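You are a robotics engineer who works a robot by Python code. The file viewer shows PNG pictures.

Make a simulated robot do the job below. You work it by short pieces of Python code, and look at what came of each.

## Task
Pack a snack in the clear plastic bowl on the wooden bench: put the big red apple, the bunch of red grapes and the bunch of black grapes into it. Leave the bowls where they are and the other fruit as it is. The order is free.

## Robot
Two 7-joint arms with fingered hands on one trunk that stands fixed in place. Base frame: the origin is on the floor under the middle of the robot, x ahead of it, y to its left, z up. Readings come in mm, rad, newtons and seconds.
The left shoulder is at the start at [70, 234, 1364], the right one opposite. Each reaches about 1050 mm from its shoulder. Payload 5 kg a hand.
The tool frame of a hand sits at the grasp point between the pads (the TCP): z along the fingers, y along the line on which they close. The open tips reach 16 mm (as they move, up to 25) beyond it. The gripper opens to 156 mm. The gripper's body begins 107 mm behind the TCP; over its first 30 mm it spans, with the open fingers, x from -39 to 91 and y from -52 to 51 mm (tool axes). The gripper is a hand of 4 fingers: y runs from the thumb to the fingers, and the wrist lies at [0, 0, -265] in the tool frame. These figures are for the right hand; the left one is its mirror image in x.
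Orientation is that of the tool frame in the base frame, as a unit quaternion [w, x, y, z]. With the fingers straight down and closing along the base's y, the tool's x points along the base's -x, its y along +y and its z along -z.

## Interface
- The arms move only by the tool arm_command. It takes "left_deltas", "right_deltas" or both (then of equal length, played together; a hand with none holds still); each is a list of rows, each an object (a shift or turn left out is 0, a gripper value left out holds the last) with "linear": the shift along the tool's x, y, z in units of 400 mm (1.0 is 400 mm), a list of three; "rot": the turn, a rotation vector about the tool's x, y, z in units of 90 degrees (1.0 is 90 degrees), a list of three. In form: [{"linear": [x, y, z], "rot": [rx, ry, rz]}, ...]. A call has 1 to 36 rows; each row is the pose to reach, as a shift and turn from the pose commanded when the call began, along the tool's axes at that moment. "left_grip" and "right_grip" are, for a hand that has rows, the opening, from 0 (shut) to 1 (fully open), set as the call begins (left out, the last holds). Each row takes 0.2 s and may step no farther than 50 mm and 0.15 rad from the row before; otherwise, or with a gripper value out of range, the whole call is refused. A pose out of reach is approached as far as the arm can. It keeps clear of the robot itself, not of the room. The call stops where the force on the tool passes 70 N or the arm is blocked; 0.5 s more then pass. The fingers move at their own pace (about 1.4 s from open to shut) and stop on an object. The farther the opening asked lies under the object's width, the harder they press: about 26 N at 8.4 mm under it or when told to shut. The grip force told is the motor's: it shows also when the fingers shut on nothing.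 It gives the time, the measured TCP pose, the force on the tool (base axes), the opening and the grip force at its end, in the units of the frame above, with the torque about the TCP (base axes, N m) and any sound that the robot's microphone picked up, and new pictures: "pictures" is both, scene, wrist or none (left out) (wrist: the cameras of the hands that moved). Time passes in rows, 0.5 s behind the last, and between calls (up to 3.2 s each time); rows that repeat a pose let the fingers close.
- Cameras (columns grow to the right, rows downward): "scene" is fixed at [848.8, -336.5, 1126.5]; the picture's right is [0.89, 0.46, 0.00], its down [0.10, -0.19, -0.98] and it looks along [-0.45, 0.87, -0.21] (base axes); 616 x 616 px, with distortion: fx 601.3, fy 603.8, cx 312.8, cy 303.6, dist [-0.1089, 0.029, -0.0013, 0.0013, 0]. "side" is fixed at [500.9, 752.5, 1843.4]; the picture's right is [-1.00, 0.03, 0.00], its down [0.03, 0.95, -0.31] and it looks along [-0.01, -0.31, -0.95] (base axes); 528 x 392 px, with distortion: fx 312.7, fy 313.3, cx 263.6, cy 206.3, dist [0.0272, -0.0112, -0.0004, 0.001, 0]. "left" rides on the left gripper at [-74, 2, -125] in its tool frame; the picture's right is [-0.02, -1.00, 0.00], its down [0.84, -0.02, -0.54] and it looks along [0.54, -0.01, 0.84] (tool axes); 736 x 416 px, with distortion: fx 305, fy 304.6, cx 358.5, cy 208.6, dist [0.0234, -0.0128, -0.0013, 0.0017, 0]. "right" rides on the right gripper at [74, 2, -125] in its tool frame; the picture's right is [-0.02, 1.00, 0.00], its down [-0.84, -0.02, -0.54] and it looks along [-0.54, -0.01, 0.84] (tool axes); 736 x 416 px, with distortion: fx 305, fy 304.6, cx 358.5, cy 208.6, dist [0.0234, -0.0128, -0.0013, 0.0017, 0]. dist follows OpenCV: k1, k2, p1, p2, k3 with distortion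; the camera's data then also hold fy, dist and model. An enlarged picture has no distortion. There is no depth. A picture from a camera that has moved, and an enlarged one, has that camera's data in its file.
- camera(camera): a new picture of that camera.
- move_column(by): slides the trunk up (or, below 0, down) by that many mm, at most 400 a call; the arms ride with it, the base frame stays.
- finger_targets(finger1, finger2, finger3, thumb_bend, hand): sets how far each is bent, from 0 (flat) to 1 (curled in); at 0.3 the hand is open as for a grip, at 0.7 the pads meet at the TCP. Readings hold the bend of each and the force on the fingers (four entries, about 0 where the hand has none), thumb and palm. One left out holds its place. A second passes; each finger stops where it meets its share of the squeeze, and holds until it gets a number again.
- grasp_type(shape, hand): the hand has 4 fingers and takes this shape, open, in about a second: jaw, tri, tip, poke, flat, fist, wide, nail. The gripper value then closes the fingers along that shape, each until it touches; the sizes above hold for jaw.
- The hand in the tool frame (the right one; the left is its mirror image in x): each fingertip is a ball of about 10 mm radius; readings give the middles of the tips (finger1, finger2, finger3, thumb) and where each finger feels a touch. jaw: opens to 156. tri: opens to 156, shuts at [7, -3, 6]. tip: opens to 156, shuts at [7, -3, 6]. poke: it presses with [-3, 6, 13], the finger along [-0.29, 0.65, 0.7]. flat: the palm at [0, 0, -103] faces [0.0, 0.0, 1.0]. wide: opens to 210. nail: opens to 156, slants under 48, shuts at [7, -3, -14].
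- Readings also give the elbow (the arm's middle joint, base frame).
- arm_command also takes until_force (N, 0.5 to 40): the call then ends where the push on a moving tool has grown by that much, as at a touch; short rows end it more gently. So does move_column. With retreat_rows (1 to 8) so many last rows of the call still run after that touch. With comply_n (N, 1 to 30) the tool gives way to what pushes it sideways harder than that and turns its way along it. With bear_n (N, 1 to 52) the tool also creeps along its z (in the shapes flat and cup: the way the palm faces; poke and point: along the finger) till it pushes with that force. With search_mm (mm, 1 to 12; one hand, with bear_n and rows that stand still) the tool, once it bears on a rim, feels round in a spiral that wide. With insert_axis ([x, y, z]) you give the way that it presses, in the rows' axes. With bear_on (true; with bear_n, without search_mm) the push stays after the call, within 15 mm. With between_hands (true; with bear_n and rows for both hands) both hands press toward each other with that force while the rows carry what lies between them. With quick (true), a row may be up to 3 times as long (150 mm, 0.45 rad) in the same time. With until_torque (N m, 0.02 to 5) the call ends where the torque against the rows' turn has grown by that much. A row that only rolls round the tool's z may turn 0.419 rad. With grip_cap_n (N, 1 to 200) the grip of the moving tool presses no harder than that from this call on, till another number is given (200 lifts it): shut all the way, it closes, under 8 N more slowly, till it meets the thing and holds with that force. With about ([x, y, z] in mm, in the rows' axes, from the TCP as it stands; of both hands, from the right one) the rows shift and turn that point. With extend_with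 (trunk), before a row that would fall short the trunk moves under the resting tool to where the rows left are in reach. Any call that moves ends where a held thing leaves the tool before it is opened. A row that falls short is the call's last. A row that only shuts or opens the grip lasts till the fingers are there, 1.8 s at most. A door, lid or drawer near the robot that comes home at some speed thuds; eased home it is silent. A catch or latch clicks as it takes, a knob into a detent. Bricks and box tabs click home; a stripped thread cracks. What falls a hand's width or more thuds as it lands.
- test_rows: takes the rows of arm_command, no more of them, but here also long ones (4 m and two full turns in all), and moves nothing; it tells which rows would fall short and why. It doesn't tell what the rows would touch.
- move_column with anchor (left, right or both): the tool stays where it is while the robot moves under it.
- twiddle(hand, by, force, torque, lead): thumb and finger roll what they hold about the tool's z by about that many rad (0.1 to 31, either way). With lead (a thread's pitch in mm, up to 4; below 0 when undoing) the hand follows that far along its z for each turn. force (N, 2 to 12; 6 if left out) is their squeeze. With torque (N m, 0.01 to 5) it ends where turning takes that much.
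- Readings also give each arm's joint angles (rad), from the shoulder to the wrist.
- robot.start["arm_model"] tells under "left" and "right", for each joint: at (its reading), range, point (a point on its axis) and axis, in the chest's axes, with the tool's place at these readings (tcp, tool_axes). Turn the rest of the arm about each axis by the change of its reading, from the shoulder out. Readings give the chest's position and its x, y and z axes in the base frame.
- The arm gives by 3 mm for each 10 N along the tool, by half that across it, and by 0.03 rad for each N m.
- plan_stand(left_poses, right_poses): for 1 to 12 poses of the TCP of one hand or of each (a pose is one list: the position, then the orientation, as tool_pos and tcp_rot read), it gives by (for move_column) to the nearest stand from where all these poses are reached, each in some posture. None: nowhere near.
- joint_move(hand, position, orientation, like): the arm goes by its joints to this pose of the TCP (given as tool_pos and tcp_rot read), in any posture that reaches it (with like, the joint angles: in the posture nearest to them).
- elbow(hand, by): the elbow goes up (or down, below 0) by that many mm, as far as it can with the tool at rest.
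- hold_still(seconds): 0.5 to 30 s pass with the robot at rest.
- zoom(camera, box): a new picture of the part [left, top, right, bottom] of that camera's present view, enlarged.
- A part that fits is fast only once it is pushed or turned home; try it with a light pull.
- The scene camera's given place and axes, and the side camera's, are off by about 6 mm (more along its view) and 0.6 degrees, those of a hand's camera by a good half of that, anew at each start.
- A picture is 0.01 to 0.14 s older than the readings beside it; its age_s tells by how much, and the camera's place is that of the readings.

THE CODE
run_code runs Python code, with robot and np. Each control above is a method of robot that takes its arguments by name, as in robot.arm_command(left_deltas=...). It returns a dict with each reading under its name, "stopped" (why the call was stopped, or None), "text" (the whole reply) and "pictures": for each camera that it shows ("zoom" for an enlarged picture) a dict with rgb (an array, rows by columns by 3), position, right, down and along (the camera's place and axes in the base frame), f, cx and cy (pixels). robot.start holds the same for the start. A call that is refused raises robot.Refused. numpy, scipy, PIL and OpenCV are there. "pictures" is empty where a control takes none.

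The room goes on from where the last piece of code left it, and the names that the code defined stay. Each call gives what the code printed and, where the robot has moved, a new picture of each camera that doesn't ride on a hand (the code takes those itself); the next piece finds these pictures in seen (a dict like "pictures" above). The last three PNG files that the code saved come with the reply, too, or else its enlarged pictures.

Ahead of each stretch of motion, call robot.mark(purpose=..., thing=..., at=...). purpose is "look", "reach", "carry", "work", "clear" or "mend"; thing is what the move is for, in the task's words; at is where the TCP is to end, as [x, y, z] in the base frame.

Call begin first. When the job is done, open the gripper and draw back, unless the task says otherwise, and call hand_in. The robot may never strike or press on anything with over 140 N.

Request:
begin()

```text
The code runs in /workdir/runs/start0.
time_s: 0.0
left_tool_pos: [379.6, 532.8, 1049.8]
left_tcp_rot: [0.0, 0.0, 1.0, 0.0]
left_contact_force: [0.2, -0.2, 0.1]
left_wrist_torque: [-0.01, -0.02, 0.02]
left_width: 155.9
left_grip_force: 0.0
left_shape: jaw
left_bend: [0.3, 0.3, 0.3, 0.3]
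left_finger forces: [0.1, 0.0, 0.0, 0.0, 0.0, 0.1]
left_fingertips: [[-21.9, 87.8, 5.9], [22.6, 88.5, 6.4], [22.3, -88.0, 5.7], [-21.5, -88.6, 6.2]]
left_joint angles: [-0.508, 0.787, 0.688, 2.302, 1.054, -2.011, 1.726]
left_elbow: [-22.9, 496.2, 1146.8]
right_tool_pos: [451.5, 30.8, 1097.8]
right_tcp_rot: [0.0, 0.0, 1.0, 0.0]
right_contact_force: [-0.8, 0.8, -0.3]
right_wrist_torque: [0.03, -0.02, 0.0]
right_width: 155.9
right_grip_force: 0.1
right_shape: jaw
right_bend: [0.3, 0.3, 0.3, 0.3]
right_finger forces: [0.1, 0.0, 0.1, 0.0, 0.0, 0.0]
right_fingertips: [[22.1, 86.8, 6.3], [-22.4, 87.3, 6.3], [-22.3, -87.7, 6.1], [21.9, -86.9, 5.8]]
right_joint angles: [0.983, 0.442, -1.114, 2.215, 1.223, -2.009, 0.0]
right_elbow: [351.6, -358.5, 1192.8]
trunk travel left (down, up): [-750.0, 190.0]
chest position: [-1.6, 0.0, 1364.3]
chest axes: [[1.0, 0.0004, -0.0001], [-0.0004, 1.0, -0.0002], [0.0001, 0.0002, 1.0]]
at 0 s; pictures: scene, side
```

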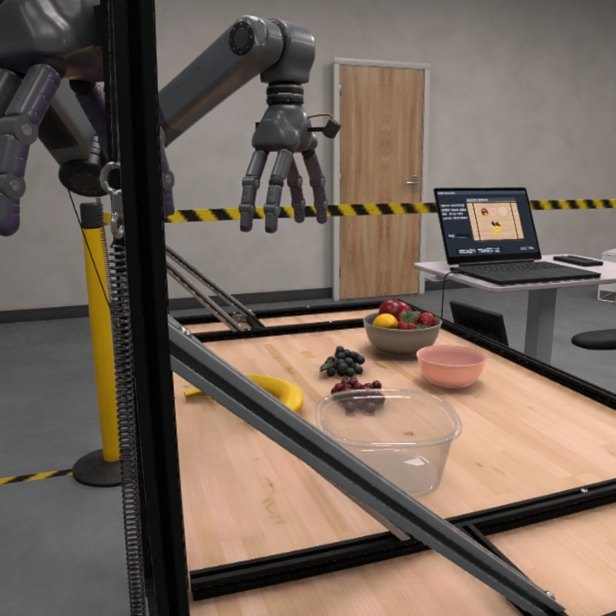

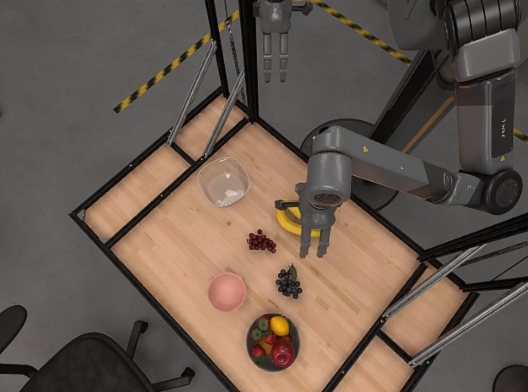

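```python
import numpy as np, cv2
from PIL import Image
print(robot.start.keys())
print(robot.start['arm_model'])
for k,v in robot.start['pictures'].items():
    print(k,{a:b for a,b in v.items() if a!='rgb'})
z1=robot.zoom(camera='side',box=[230,295,320,385])
z2=robot.zoom(camera='side',box=[225,215,325,315])
z3=robot.zoom(camera='scene',box=[345,275,465,395])
print(z1['text'])
for z in (z1,z2,z3):
    print({a:b for a,b in z['pictures']['zoom'].items() if a!='rgb'}, z['pictures']['zoom']['rgb'].shape)
```

```text
dict_keys(['stopped', 'text', 'time_s', 'left_tool_pos', 'left_tcp_rot', 'left_contact_force', 'left_wrist_torque', 'left_width', 'left_grip_force', 'left_shape', 'left_bend', 'left_finger forces', 'left_fingertips', 'left_joint angles', 'left_elbow', 'right_tool_pos', 'right_tcp_rot', 'right_contact_force', 'right_wrist_torque', 'right_width', 'right_grip_force', 'right_shape', 'right_bend', 'right_finger forces', 'right_fingertips', 'right_joint angles', 'right_elbow', 'trunk travel left (down, up)', 'chest position', 'chest axes', 'pictures', 'arm_model'])
{'left': {'at': [-0.50772, 0.78802, 0.68853, 2.30191, 1.05505, -2.0101, 1.72631], 'range': [[-1.15192, 2.96706], [-0.40143, 2.56563], [-2.56563, 2.56563], [0.03491, 2.51327], [-2.86234, 2.86234], [-2.00713, 2.00713], [-3.00197, 3.00197]], 'point': [[69.9, 156.8, 0.1], [69.9, 233.4, 0.1], [33.7, 308.1, -64.8], [-21.3, 497.2, -215.8], [110.9, 505.5, -173.0], [378.3, 532.3, -50.8], [378.3, 532.3, -105.8]], 'axis': [[0.0, -1.0, -0.0002], [0.8739, 0.0001, -0.4861], [0.3428, -0.709, 0.6163], [0.2892, -0.5445, -0.7873], [-0.8942, 0.1399, -0.4252], [-0.1546, -0.988, 0.0001], [0.0001, 0.0001, 1.0]], 'slides': [False, False, False, False, False, False, False], 'tcp': [378.3, 532.3, -315.4], 'tool_axes': [[-1.0, -0.0004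, 0.0001], [-0.0004, 1.0, -0.0001], [-0.0001, -0.0001, -1.0]]}, 'right': {'at': [0.98314, 0.44209, -1.11352, 2.215, 1.224, -2.0094, 0.00052], 'range': [[-1.15192, 2.96706], [-0.40143, 2.56563], [-2.56563, 2.56563], [0.03491, 2.51327], [-2.86234, 2.86234], [-2.00713, 2.00713], [-3.00197, 3.00197]], 'point': [[69.9, -157.2, 0.1], [69.9, -233.8, 0.0], [149.2, -278.9, -52.8], [352.7, -357.5, -170.9], [383.5, -230.3, -123.6], [451.2, 29.9, -1.6], [451.2, 29.9, -56.6]], 'axis': [[0.0, -1.0, -0.0002], [-0.5543, 0.0001, -0.8323], [0.7523, -0.4278, -0.5011], [0.3401, -0.3992, 0.8515], [-0.0006, 0.9053, 0.4247], [1.0, 0.0006, 0.0001], [0.0001, 0.0, -1.0]], 'slides': [False, False, False, False, False, False, False], 'tcp': [451.2, 29.9, -266.2], 'tool_axes': [[-1.0, -0.0001, -0.0001], [-0.0001, 1.0, 0.0], [0.0001, 0.0, -1.0]]}}
scene {'position': array([ 848.8, -336.5, 1126.5]), 'right': array([0.8893, 0.4572, 0.    ]), 'down': array([ 0.0966, -0.1879, -0.9774]), 'along': array([-0.4469,  0.8693, -0.2112]), 'f': 601.3, 'cx': 312.8, 'cy': 303.6, 'fy': 603.8, 'dist': array([-0.1089,  0.029 , -0.0013,  0.0013,  0.    ]), 'model': 'radial', 'age_s': 0.04}
right {'position': array([ 376.9,   33. , 1222.2]), 'right': array([ 2.340e-02,  9.997e-01, -5.000e-04]), 'down': array([ 0.8383, -0.0193,  0.5448]), 'along': array([ 0.5447, -0.0132, -0.8385]), 'f': 305.0, 'cx': 358.5, 'cy': 208.6, 'fy': 304.6, 'dist': array([ 0.0234, -0.0128, -0.0013,  0.0017,  0.    ]), 'model': 'radial', 'age_s': 0.031}
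left {'position': array([ 452.3,  535.2, 1173.5]), 'right': array([ 2.590e-02, -9.997e-01, -1.000e-04]), 'down': array([-0.8385, -0.0217,  0.5444]), 'along': array([-0.5443, -0.014 , -0.8388]), 'f': 305.0, 'cx': 358.5, 'cy': 208.6, 'fy': 304.6, 'dist': array([ 0.0234, -0.0128, -0.0013,  0.0017,  0.    ]), 'model': 'radial', 'age_s': 0.017}
side {'position': array([ 500.9,  752.5, 1843.4]), 'right': array([-0.9996,  0.0298,  0.    ]), 'down': array([ 0.0283,  0.951 , -0.3079]), 'along': array([-0.0092, -0.3078, -0.9514]), 'f': 312.7, 'cx': 263.6, 'cy': 206.3, 'fy': 313.3, 'dist': array([ 0.0272, -0.0112, -0.0004,  0.001 ,  0.    ]), 'model': 'radial', 'age_s': 0.032}
4.42 times; it has an f, cx and cy of its own
{'position': array([ 500.9,  752.5, 1843.4]), 'right': array([-0.9996,  0.0298,  0.    ]), 'down': array([ 0.0283,  0.951 , -0.3079]), 'along': array([-0.0092, -0.3078, -0.9514]), 'f': 1381.6, 'cx': 213.8, 'cy': -389.9, 'age_s': 0.032} (393, 528, 3)
{'position': array([ 500.9,  752.5, 1843.4]), 'right': array([-0.9996,  0.0298,  0.    ]), 'down': array([ 0.0283,  0.951 , -0.3079]), 'along': array([-0.0092, -0.3078, -0.9514]), 'f': 1233.7, 'cx': 219.1, 'cy': -34.1, 'age_s': 0.032} (393, 528, 3)
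{'position': array([ 848.8, -336.5, 1126.5]), 'right': array([0.8893, 0.4572, 0.    ]), 'down': array([ 0.0966, -0.1879, -0.9774]), 'along': array([-0.4469,  0.8693, -0.2112]), 'f': 3052.0, 'cx': -163.5, 'cy': 147.2, 'age_s': 0.04} (616, 616, 3)
at 0 s; pictures: 002_zoom.png, 003_zoom.png, 004_zoom.png
```

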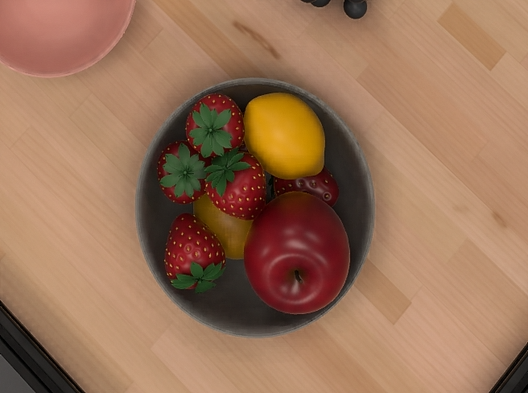

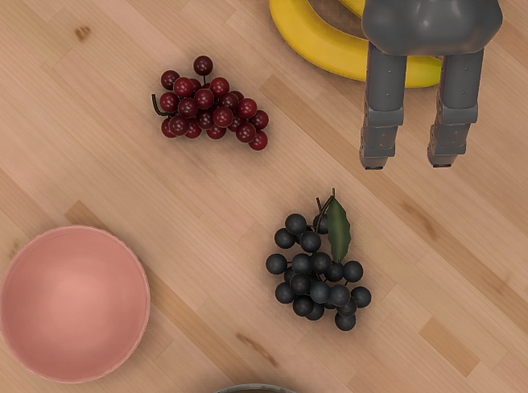

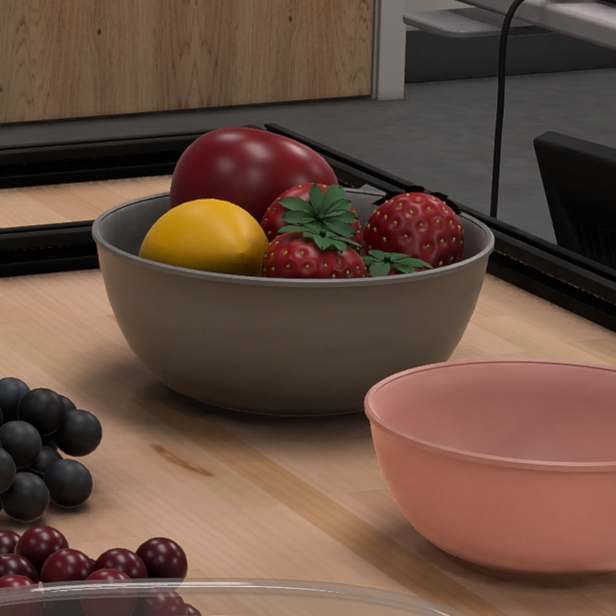

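```python
Z={'sideA':z1['pictures']['zoom'],'sideG':z2['pictures']['zoom'],'sceneA':z3['pictures']['zoom']}
Z['sceneG']=robot.zoom(camera='scene',box=[305,330,405,430])['pictures']['zoom']
Z['sceneB']=robot.zoom(camera='scene',box=[300,350,480,530])['pictures']['zoom']
Z['sideB']=robot.zoom(camera='side',box=[180,140,270,220])['pictures']['zoom']
```

```text
at 0 s; pictures: 005_zoom.png, 006_zoom.png, 007_zoom.png
```

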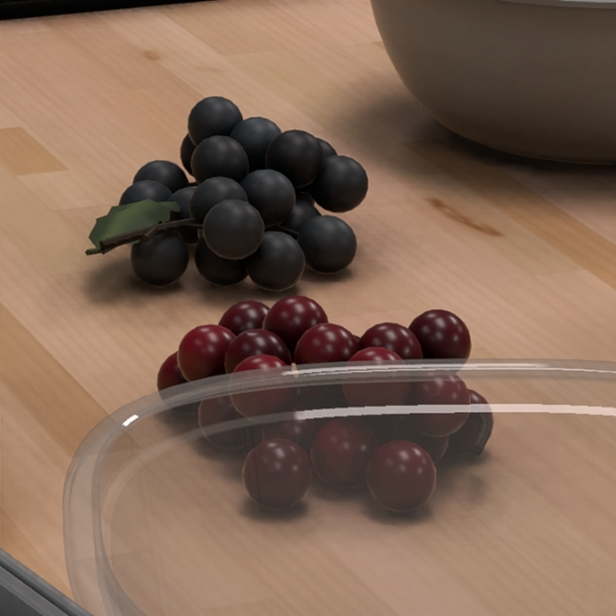

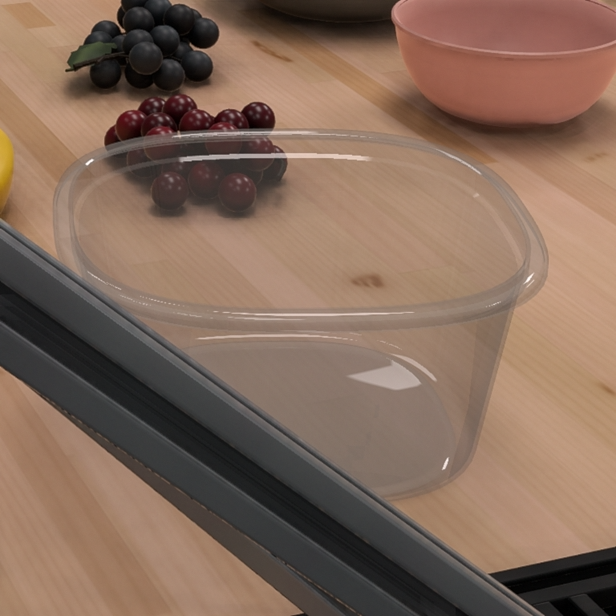

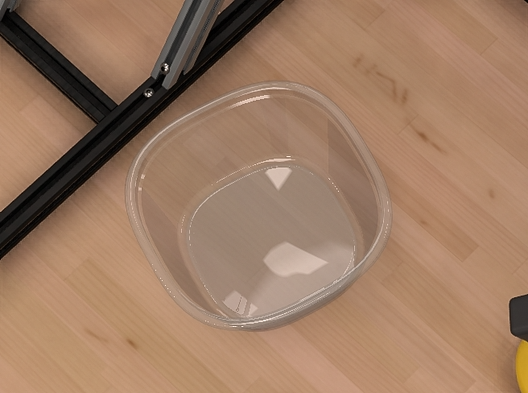

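```python
P0=robot.start['pictures']
Image.fromarray(P0['left']['rgb']).save('l0.png')
Image.fromarray(P0['right']['rgb']).save('r0.png')
Image.fromarray(P0['side']['rgb']).resize((1584,1176),Image.LANCZOS).save('s0.png')
```

```text
at 0 s; pictures: l0.png, r0.png, s0.png
```

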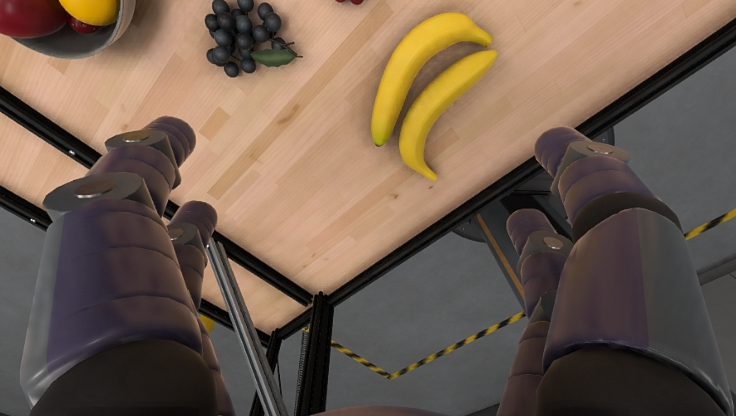

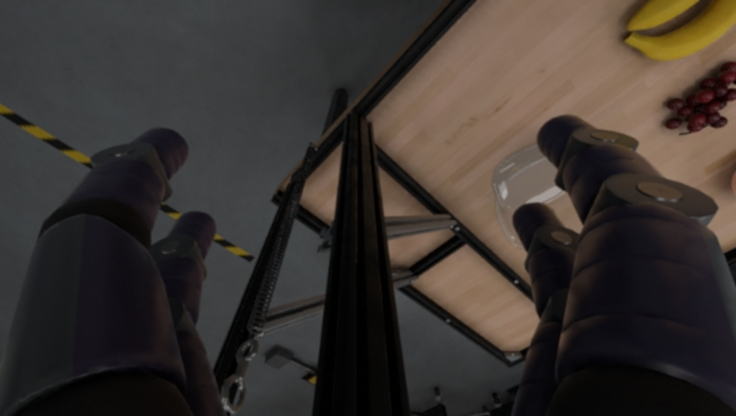

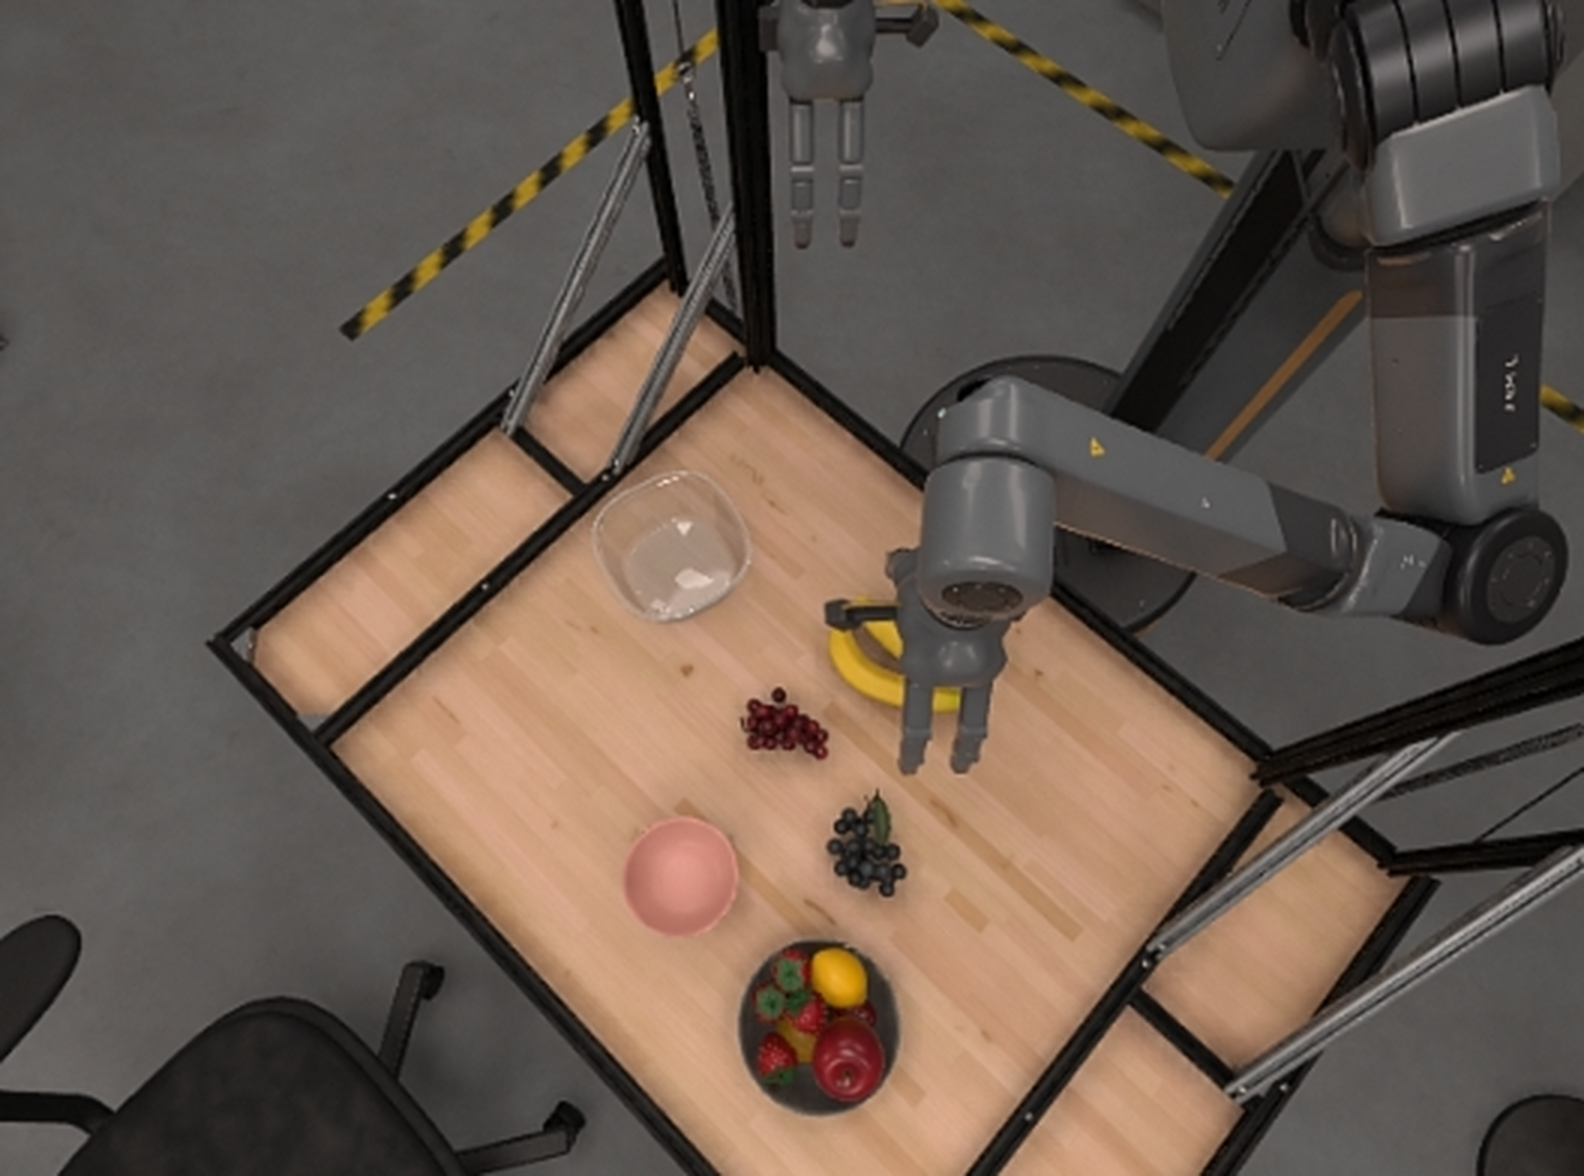

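```python
def ray(c,u,v):
    if 'dist' in c and c.get('dist') is not None:
        K=np.array([[c['f'],0,c['cx']],[0,c.get('fy',c['f']),c['cy']],[0,0,1.]])
        x,y=cv2.undistortPoints(np.array([[[u,v]]],float),K,np.array(c['dist'],float))[0,0]
    else:
        x=(u-c['cx'])/c['f']; y=(v-c['cy'])/c.get('fy',c['f'])
    d=np.array(c['along'])+x*np.array(c['right'])+y*np.array(c['down'])
    return np.array(c['position'],float), d/np.linalg.norm(d)
def proj(c,p):
    p=np.atleast_2d(np.array(p,float))-np.array(c['position'])
    X=np.stack([p@c['right'],p@c['down'],p@c['along']],1)
    K=np.array([[c['f'],0,c['cx']],[0,c.get('fy',c['f']),c['cy']],[0,0,1.]])
    dist=np.array(c['dist'],float) if c.get('dist') is not None else np.zeros(5)
    return cv2.projectPoints(X,np.zeros(3),np.zeros(3),K,dist)[0][:,0]
def tri(*obs):
    A=np.zeros((3,3));b=np.zeros(3);R=[]
    for c,u,v in obs:
        o,d=ray(c,u,v);M=np.eye(3)-np.outer(d,d);A+=M;b+=M@o;R.append((o,M))
    p=np.linalg.solve(A,b)
    return p.round(1),[round(float(np.linalg.norm(M@(p-o))),1) for o,M in R]
def onz(c,u,v,z):
    o,d=ray(c,u,v);return (o+d*(z-o[2])/d[2]).round(1)
np.set_printoptions(suppress=True,precision=3)
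print('knot near bowl',tri((Z['sceneB'],367,280),(Z['sideG'],82,33)))
print('knot near grey',tri((Z['sceneG'],465,217),(Z['sideG'],256,348)), tri((Z['sceneA'],182,460),(Z['sideA'],256,39)))
print('black stem tip',tri((Z['sceneG'],87,252),(Z['sideG'],333,189),(P0['left'],302,57)))
print('black stem tip side/left',tri((Z['sideG'],333,189),(P0['left'],302,57)))
print('lemon',tri((Z['sceneA'],203,255),(Z['sideA'],284,135)))
print('apple',tri((Z['sceneA'],255,205),(Z['sideA'],297,253)))
print('grey rim c',tri((Z['sceneA'],293,235),(Z['sideA'],255,207)))
print('clear rim c',tri((Z['sceneB'],300,226),(Z['sideB'],258,204)))
print('banana tip',tri((P0['scene'],186,394),(P0['left'],434,180)))
```

```text
knot near bowl (array([608.7, 458.3, 755.2]), [8.8, 8.8])
knot near grey (array([459.8, 736.2, 756.9]), [10.2, 10.2]) (array([459.3, 737. , 756.7]), [10.1, 10.1])
black stem tip (array([394.4, 603.2, 772.3]), [14.3, 8.6, 9.4])
black stem tip side/left (array([397.1, 606.5, 736.8]), [2.1, 2.1])
lemon (array([443.3, 801.3, 822.5]), [11.2, 11.2])
apple (array([438.4, 875.7, 827.4]), [10.9, 10.9])
grey rim c (array([465.4, 846.8, 823.7]), [10.9, 10.9])
clear rim c (array([620.9, 328.4, 831.6]), [6.7, 6.7])
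banana tip (array([232.2, 411.6, 763. ]), [7.9, 7.9])
at 0 s; pictures: none, as the robot has not moved
```

```python
from scipy.spatial.transform import Rotation as Rot
def q2R(q): return Rot.from_quat([q[1],q[2],q[3],q[0]]).as_matrix()
def R2q(R):
    q=Rot.from_matrix(R).as_quat(); return [float(q[3]),float(q[0]),float(q[1]),float(q[2])]
S=robot.start
def tips(r,h): return np.array(r[h+'_tool_pos'])+np.array(r[h+'_fingertips'])@q2R(r[h+'_tcp_rot']).T
TL=tips(S,'left');TR=tips(S,'right')
def big(c,name,pts=None,s=2):
    im=cv2.resize(np.ascontiguousarray(c['rgb']),None,fx=s,fy=s,interpolation=cv2.INTER_CUBIC)
    if pts is not None:
        for i,(u,v) in enumerate(proj(c,pts)):
            if abs(u)<5000 and abs(v)<5000:
                p=(int((u+.5)*s),int((v+.5)*s))
                cv2.drawMarker(im,p,(0,255,0),cv2.MARKER_CROSS,10,1);cv2.putText(im,str(i),(p[0]+5,p[1]-5),0,0.45,(0,255,255),1)
    Image.fromarray(im).save(name)
Z['sceneT']=robot.zoom(camera='scene',box=[230,150,340,260])['pictures']['zoom']
Z['sideT']=robot.zoom(camera='side',box=[275,210,355,270])['pictures']['zoom']
Z['sideTR']=robot.zoom(camera='side',box=[235,40,315,100])['pictures']['zoom']
big(Z['sceneT'],'a.png',TL,1.5);big(Z['sideT'],'b.png',TL);big(Z['sideTR'],'c.png',TR)
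print(TL,TR)
print(proj(Z['sceneT'],TL),proj(Z['sideT'],TL),proj(Z['sideTR'],TR),proj(P0['scene'],TR))
```

```text
[[ 401.5  620.6 1043.9]
 [ 357.   621.3 1043.4]
 [ 357.3  444.8 1044.1]
 [ 401.1  444.2 1043.6]] [[ 429.4  117.6 1091.5]
 [ 473.9  118.1 1091.5]
 [ 473.8  -56.9 1091.7]
 [ 429.6  -56.1 1092. ]]
[[590.857 403.931]
 [465.912 400.35 ]
 [173.078 442.251]
 [310.686 451.01 ]] [[ 171.645  277.621]
 [ 285.294  276.244]
 [ 249.534 -145.599]
 [ 144.433 -143.59 ]] [[308.378 241.002]
 [207.291 244.423]
 [195.279 -66.09 ]
 [290.262 -67.492]] [[146.124 210.73 ]
 [181.475 211.681]
 [ 25.213 226.464]
 [-11.084 224.214]]
at 0 s; pictures: a.png, b.png, c.png
```

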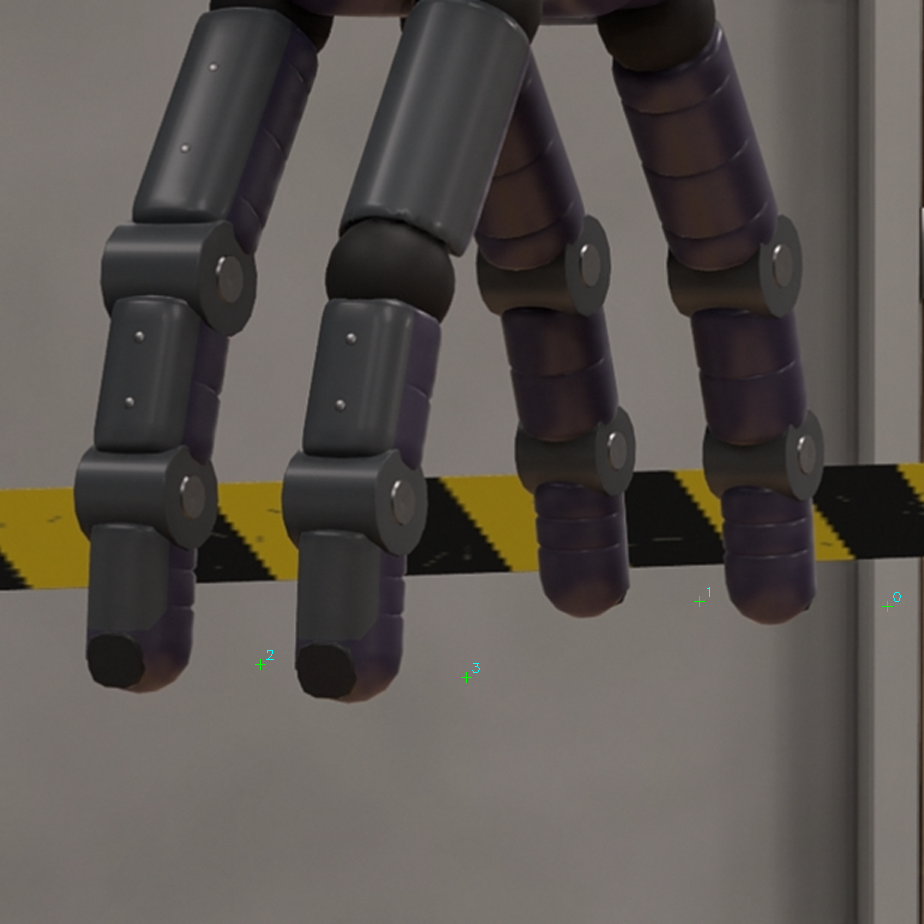

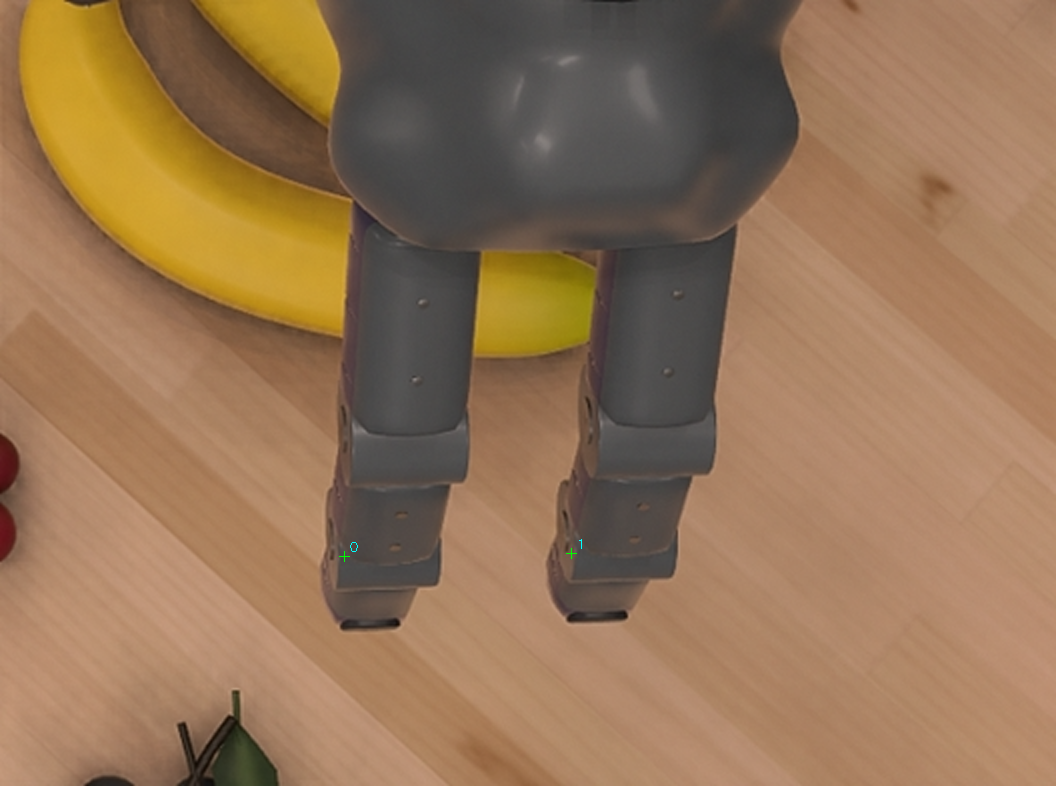

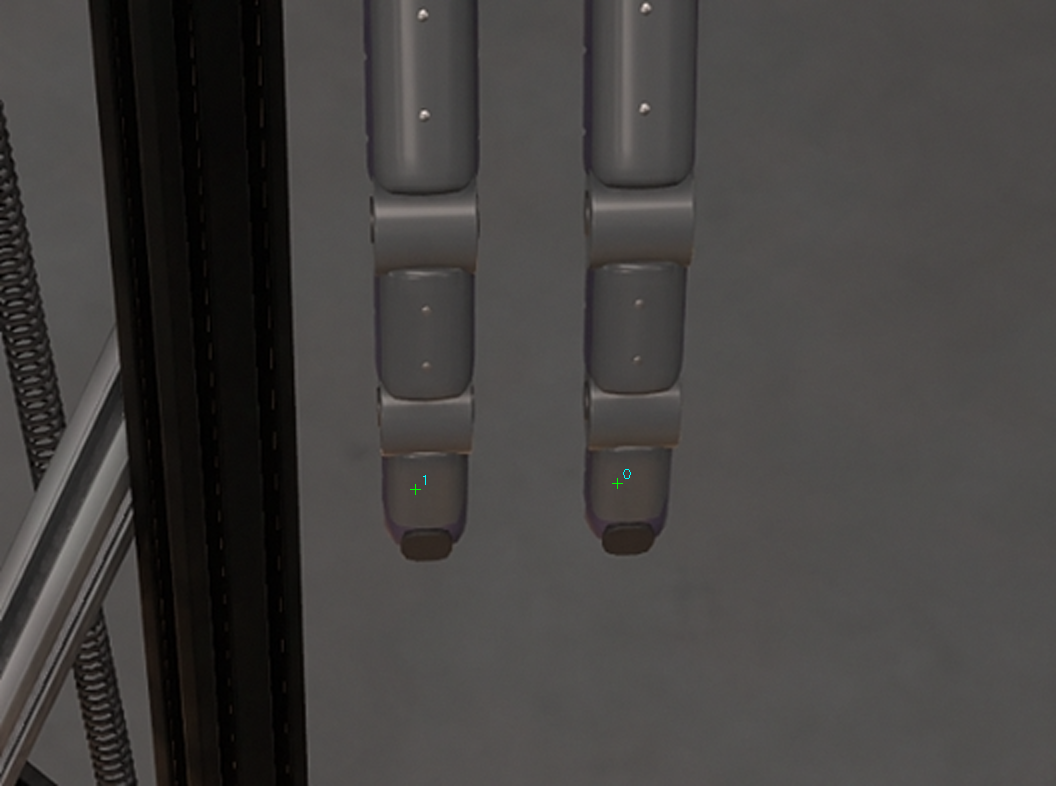

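```python
Z['leftG']=robot.zoom(camera='left',box=[180,0,390,110])['pictures']['zoom']
Z['rightG']=robot.zoom(camera='right',box=[560,20,736,170])['pictures']['zoom']
Z['sideG1']=robot.zoom(camera='side',box=[235,220,315,305])['pictures']['zoom']
big(Z['leftG'],'a.png',None,1.5);big(Z['rightG'],'b.png',None,1.5);big(Z['sideG1'],'c.png',None,2.5)
```

```text
at 0 s; pictures: a.png, b.png, c.png
```

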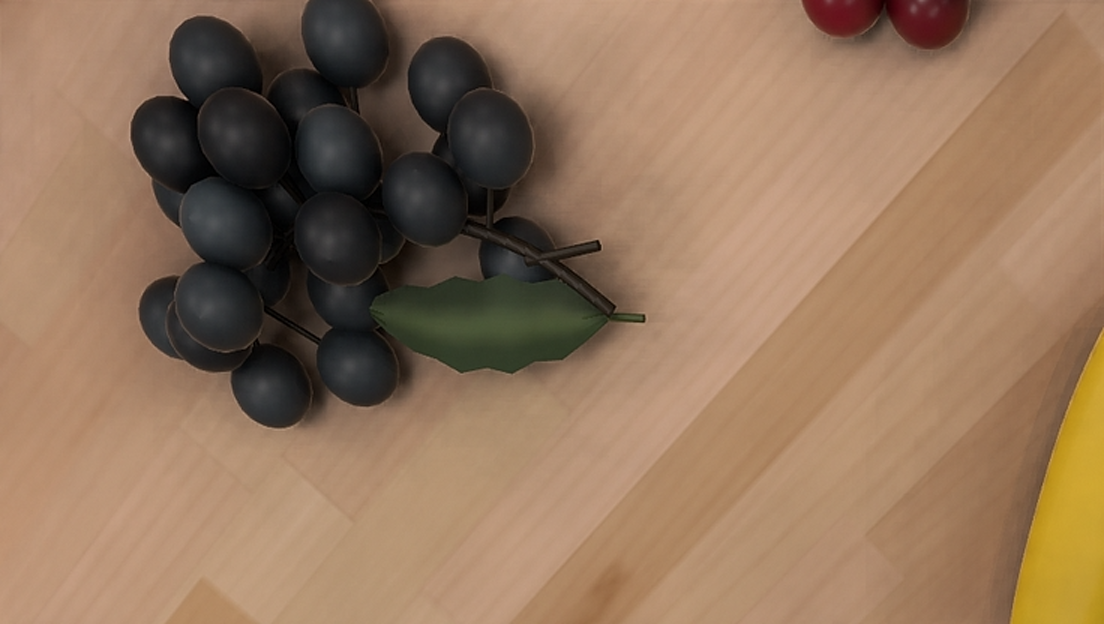

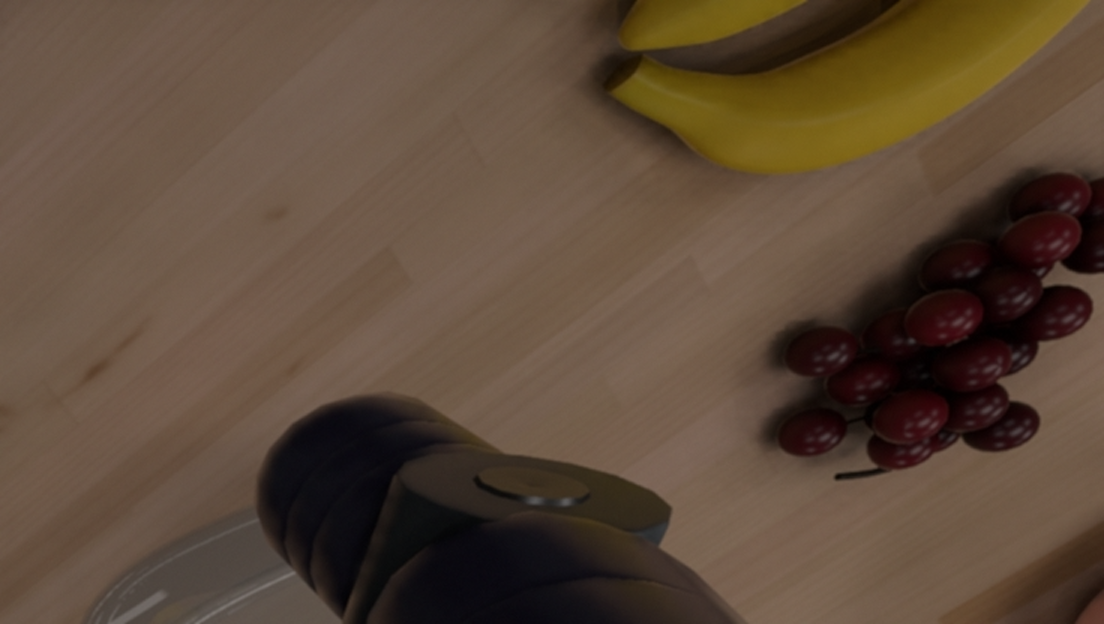

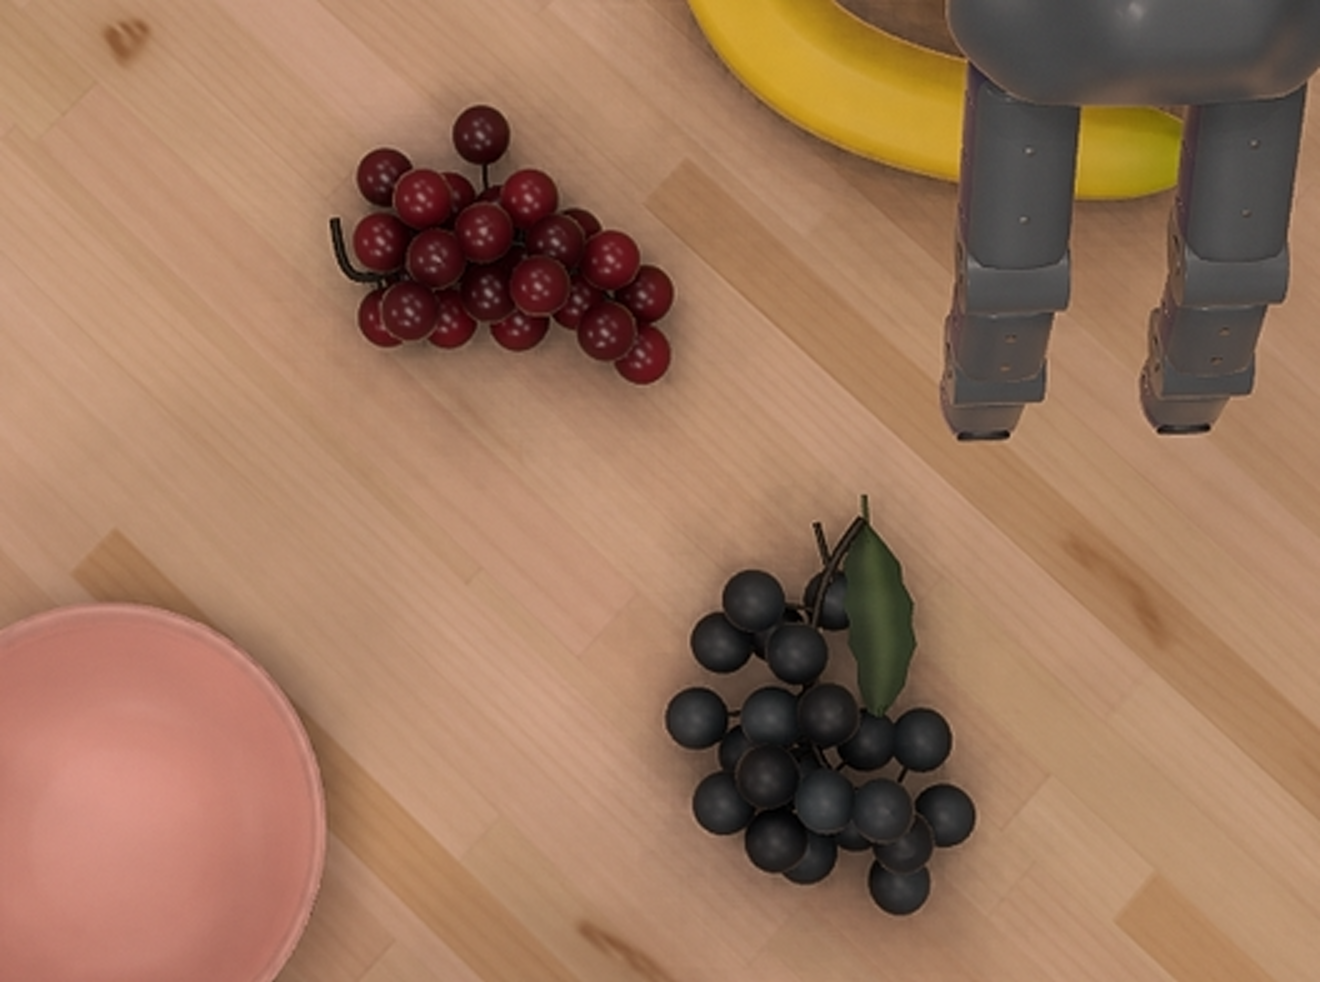

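```python
from scipy.optimize import least_squares
def O(k,u,v,s=1): return (k,(u+.5)/s-.5,(v+.5)/s-.5)
sg=lambda u,v:O('sideG1',u,v,2.5); lg=lambda u,v:O('leftG',u,v,1.5); rg=lambda u,v:O('rightG',u,v,1.5); cg=lambda u,v:O('sceneG',u,v)
pts={
'bstem':[sg(864,495),lg(645,318),cg(87,252)],
'bstem2':[sg(817,523),lg(600,245)],
'ba':[sg(753,599),lg(491,137),cg(233,229)],
'bb':[sg(721,642),lg(450,83),cg(275,260)],
'bc':[sg(697,717),lg(345,38),cg(327,244)],
'bd':[sg(797,652),lg(425,199),cg(219,204)],
'be':[sg(771,717),lg(339,151),cg(267,197)],
'bf':[sg(828,714),lg(338,238),cg(220,163)],
'bg':[sg(767,776),lg(244,137),cg(294,157)],
'bh':[sg(825,801),lg(226,222),cg(256,143)],
'bi':[sg(882,809),lg(219,306),cg(215,122)],
'bj':[sg(723,803),lg(215,62),cg(339,183)],
'bk':[sg(922,738),lg(357,366),cg(145,205)],
'bl':[sg(944,815),lg(271,385),cg(160,186)],
'r1':[sg(481,133),rg(821,351),cg(277,472)],
'r2':[sg(385,176),rg(812,432),cg(401,475)],
'rstem':[sg(335,219),rg(836,477)],
'r3':[sg(529,197),rg(944,318),cg(262,386)],
'r4':[sg(610,258),rg(1040,238),cg(208,353)],
'r5':[sg(645,293),rg(1051,200),cg(185,380)],
'r6':[sg(422,198),rg(910,416),cg(377,378)],
'tpl1':[sg(688,158),lg(1063,10),rg(917,150)],
'tpl2':[sg(645,205),rg(936,192)],
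'tk1':[sg(126,40),O('sceneB',367,280)],
'tk2':[O('sideA',256,39),O('sceneA',182,460)],
}
known=[(TL[0],O('sceneT',770,580,1.5)),(TL[1],O('sceneT',584,574,1.5)),(TL[2],O('sceneT',142,642,1.5)),(TL[3],O('sceneT',350,651,1.5)),
(TL[0],O('sideT',369,580,2)),(TL[1],O('sideT',595,574,2)),(TR[1],O('sideTR',426,515,2)),(TR[0],O('sideTR',627,508,2))]
cams=['scene','side','left','right']
def which(k): return [c for c in cams if k.startswith(c)][0]
def corr(c,x):
    c=dict(c);R=Rot.from_rotvec(x[3:]).as_matrix()
    c['position']=np.array(c['position'])+x[:3]
    for a in('right','down','along'): c[a]=R@np.array(c[a])
    return c
names=list(pts)
def res(x):
    X={c:x[6*i:6*i+6] for i,c in enumerate(cams)}
    C={k:corr(Z[k],X[which(k)]) for k in Z}
    r=[]
    for c in cams:
        s=1 if c in('scene','side') else .55
        r+=list(X[c][:3]/(5*s))+list(X[c][3:]/(np.radians(.5)*s))
    zt=x[24]
    for j,n in enumerate(names):
        p=x[25+3*j:28+3*j]
        for k,u,v in pts[n]:
            r+=list((proj(C[k],p)[0]-[u,v])/C[k]['f']/(0.0008 if n[0]!='t' else 0.002))
        if n[0]=='t': r.append((p[2]-zt)/.3)
    for p,(k,u,v) in known: r+=list((proj(C[k],p)[0]-[u,v])/C[k]['f']/0.0018)
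    return np.array(r)
x0=np.concatenate([np.zeros(24),[755]]+[tri(*[(Z[k],u,v) for k,u,v in pts[n]])[0] for n in names])
sol=least_squares(res,x0,loss='soft_l1',x_scale='jac')
x=sol.x
XC={c:x[6*i:6*i+6] for i,c in enumerate(cams)}
for c in cams: print(c,XC[c][:3],np.degrees(XC[c][3:]))
print('table',x[24],'rms',np.sqrt(np.mean(sol.fun**2)),np.abs(sol.fun).max())
PT={n:x[25+3*j:28+3*j] for j,n in enumerate(names)}
for n in names: print(n,PT[n].round(1))
C={k:corr(Z[k],XC[which(k)]) for k in Z}
for c in cams: C[c]=corr(P0[c],XC[c])
print('lemon',tri((C['sceneA'],203,255),(C['sideA'],284,135)))
print('apple',tri((C['sceneA'],255,205),(C['sideA'],297,253)))
print('grey rim c',tri((C['sceneA'],293,235),(C['sideA'],255,207)))
print('clear rim c',tri((C['sceneB'],300,226),(C['sideB'],258,204)))
```

```text
scene [7.806 0.971 0.611] [-0.487  0.213 -0.915]
side [ 2.447 -1.778 -0.464] [-0.242 -0.145 -0.19 ]
left [-0.517  1.317  4.824] [ 0.075  0.069 -0.167]
right [ 3.248 -0.41   0.155] [-0.011 -0.137 -0.3  ]
table 749.2069155944878 rms 1.415736300948244 16.173632641440705
bstem [402.3 603.3 769.2]
bstem2 [417.  611.7 771.8]
ba [437.1 633.2 772.4]
bb [446.6 643.7 760.6]
bc [454.3 665.2 760.3]
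bd [425.2 648.7 773.9]
be [433.7 666.5 772. ]
bf [417.8 666.9 780.8]
bg [436.2 683.4 780.4]
bh [420.3 690.6 780.7]
bi [404.4 694.  784.9]
bj [449.3 689.9 771.9]
bk [389.5 673.4 761.4]
bl [384.7 695.  760.7]
r1 [512.1 489.3 761.4]
r2 [541.6 501.6 761.2]
rstem [557.4 515.  765.6]
r3 [498.4 512.2 774.5]
r4 [474.  531.2 772.7]
r5 [464.2 539.9 761.3]
r6 [530.  512.9 781. ]
tpl1 [462.5 507.5 749.1]
tpl2 [462.8 512.2 749.2]
tk1 [621.  453.4 749.2]
tk2 [474.  734.4 749.2]
lemon (array([458.7, 799.4, 816.1]), [0.1, 0.1])
apple (array([454.4, 874.3, 820. ]), [0.6, 0.6])
grey rim c (array([481.2, 844.9, 816.4]), [0.3, 0.3])
clear rim c (array([632.4, 323.1, 829.8]), [1.2, 1.2])
at 0 s; pictures: none, as the robot has not moved
```

```python
for n in names:
    e=[(k,(proj(C[k],PT[n])[0]-[u,v]).round(1)) for k,u,v in pts[n]]
    if max(np.abs(a[1]).max() for a in e)>3: print(n,e)
pts['tpl1']=[sg(688,158),lg(1063,10)]
pts['tpl2']=[sg(688,158),rg(936,192)]
pts['tpl1'].append(rg(936,192)); del pts['tpl2']
names=list(pts)
x0=np.concatenate([np.zeros(24),[755]]+[tri(*[(Z[k],u,v) for k,u,v in pts[n]])[0] for n in names])
sol=least_squares(res,x0,loss='soft_l1',x_scale='jac');x=sol.x
XC={c:x[6*i:6*i+6] for i,c in enumerate(cams)}
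for c in cams: print(c,XC[c][:3],np.degrees(XC[c][3:]))
print('table',x[24],'rms',np.sqrt(np.mean(sol.fun**2)),np.abs(sol.fun).max())
PT={n:x[25+3*j:28+3*j] for j,n in enumerate(names)}
Z['sideA2']=robot.zoom(camera='side',box=[240,308,306,376])['pictures']['zoom']
Z['sceneA2']=robot.zoom(camera='scene',box=[355,280,455,380])['pictures']['zoom']
Z['leftA']=robot.zoom(camera='left',box=[0,0,150,80])['pictures']['zoom']
C={k:corr(Z[k],XC[which(k)]) for k in Z}
for c in cams: C[c]=corr(P0[c],XC[c])
for n in names:
    e=[(k,(proj(C[k],PT[n])[0]-[u,v]).round(1)) for k,u,v in pts[n]]
    if max(np.abs(a[1]).max() for a in e)>3: print(n,e)
big(Z['sideA2'],'a.png',None,2.5);big(Z['sceneA2'],'b.png',None,2);big(Z['leftA'],'c.png',None,1.5)
```

```text
r5 [('sideG1', array([-0.1, -0.2])), ('rightG', array([-0.1, -0.2])), ('sceneG', array([ 3.1, -1.4]))]
tpl1 [('sideG1', array([-17.3,  15.2])), ('leftG', array([7.9, 2.2])), ('rightG', array([ 2.9, 27.4]))]
tk1 [('sideG1', array([1.3, 1. ])), ('sceneB', array([0.7, 5. ]))]
tk2 [('sideA', array([-0.2,  0.5])), ('sceneA', array([-1.1,  4.2]))]
scene [6.722 1.518 0.036] [-0.414  0.145 -0.943]
side [ 2.153 -1.608 -0.504] [-0.256 -0.179 -0.214]
left [-0.263  1.568  3.464] [ 0.131  0.05  -0.1  ]
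right [ 3.395 -0.557  0.438] [-0.002 -0.177 -0.27 ]
table 751.7650391356192 rms 0.7423157261372125 6.424127638172488
tpl1 [('sideG1', array([-17.4,  18.6])), ('leftG', array([1. , 1.2])), ('rightG', array([0.3, 0.6]))]
at 0 s; pictures: a.png, b.png, c.png
```

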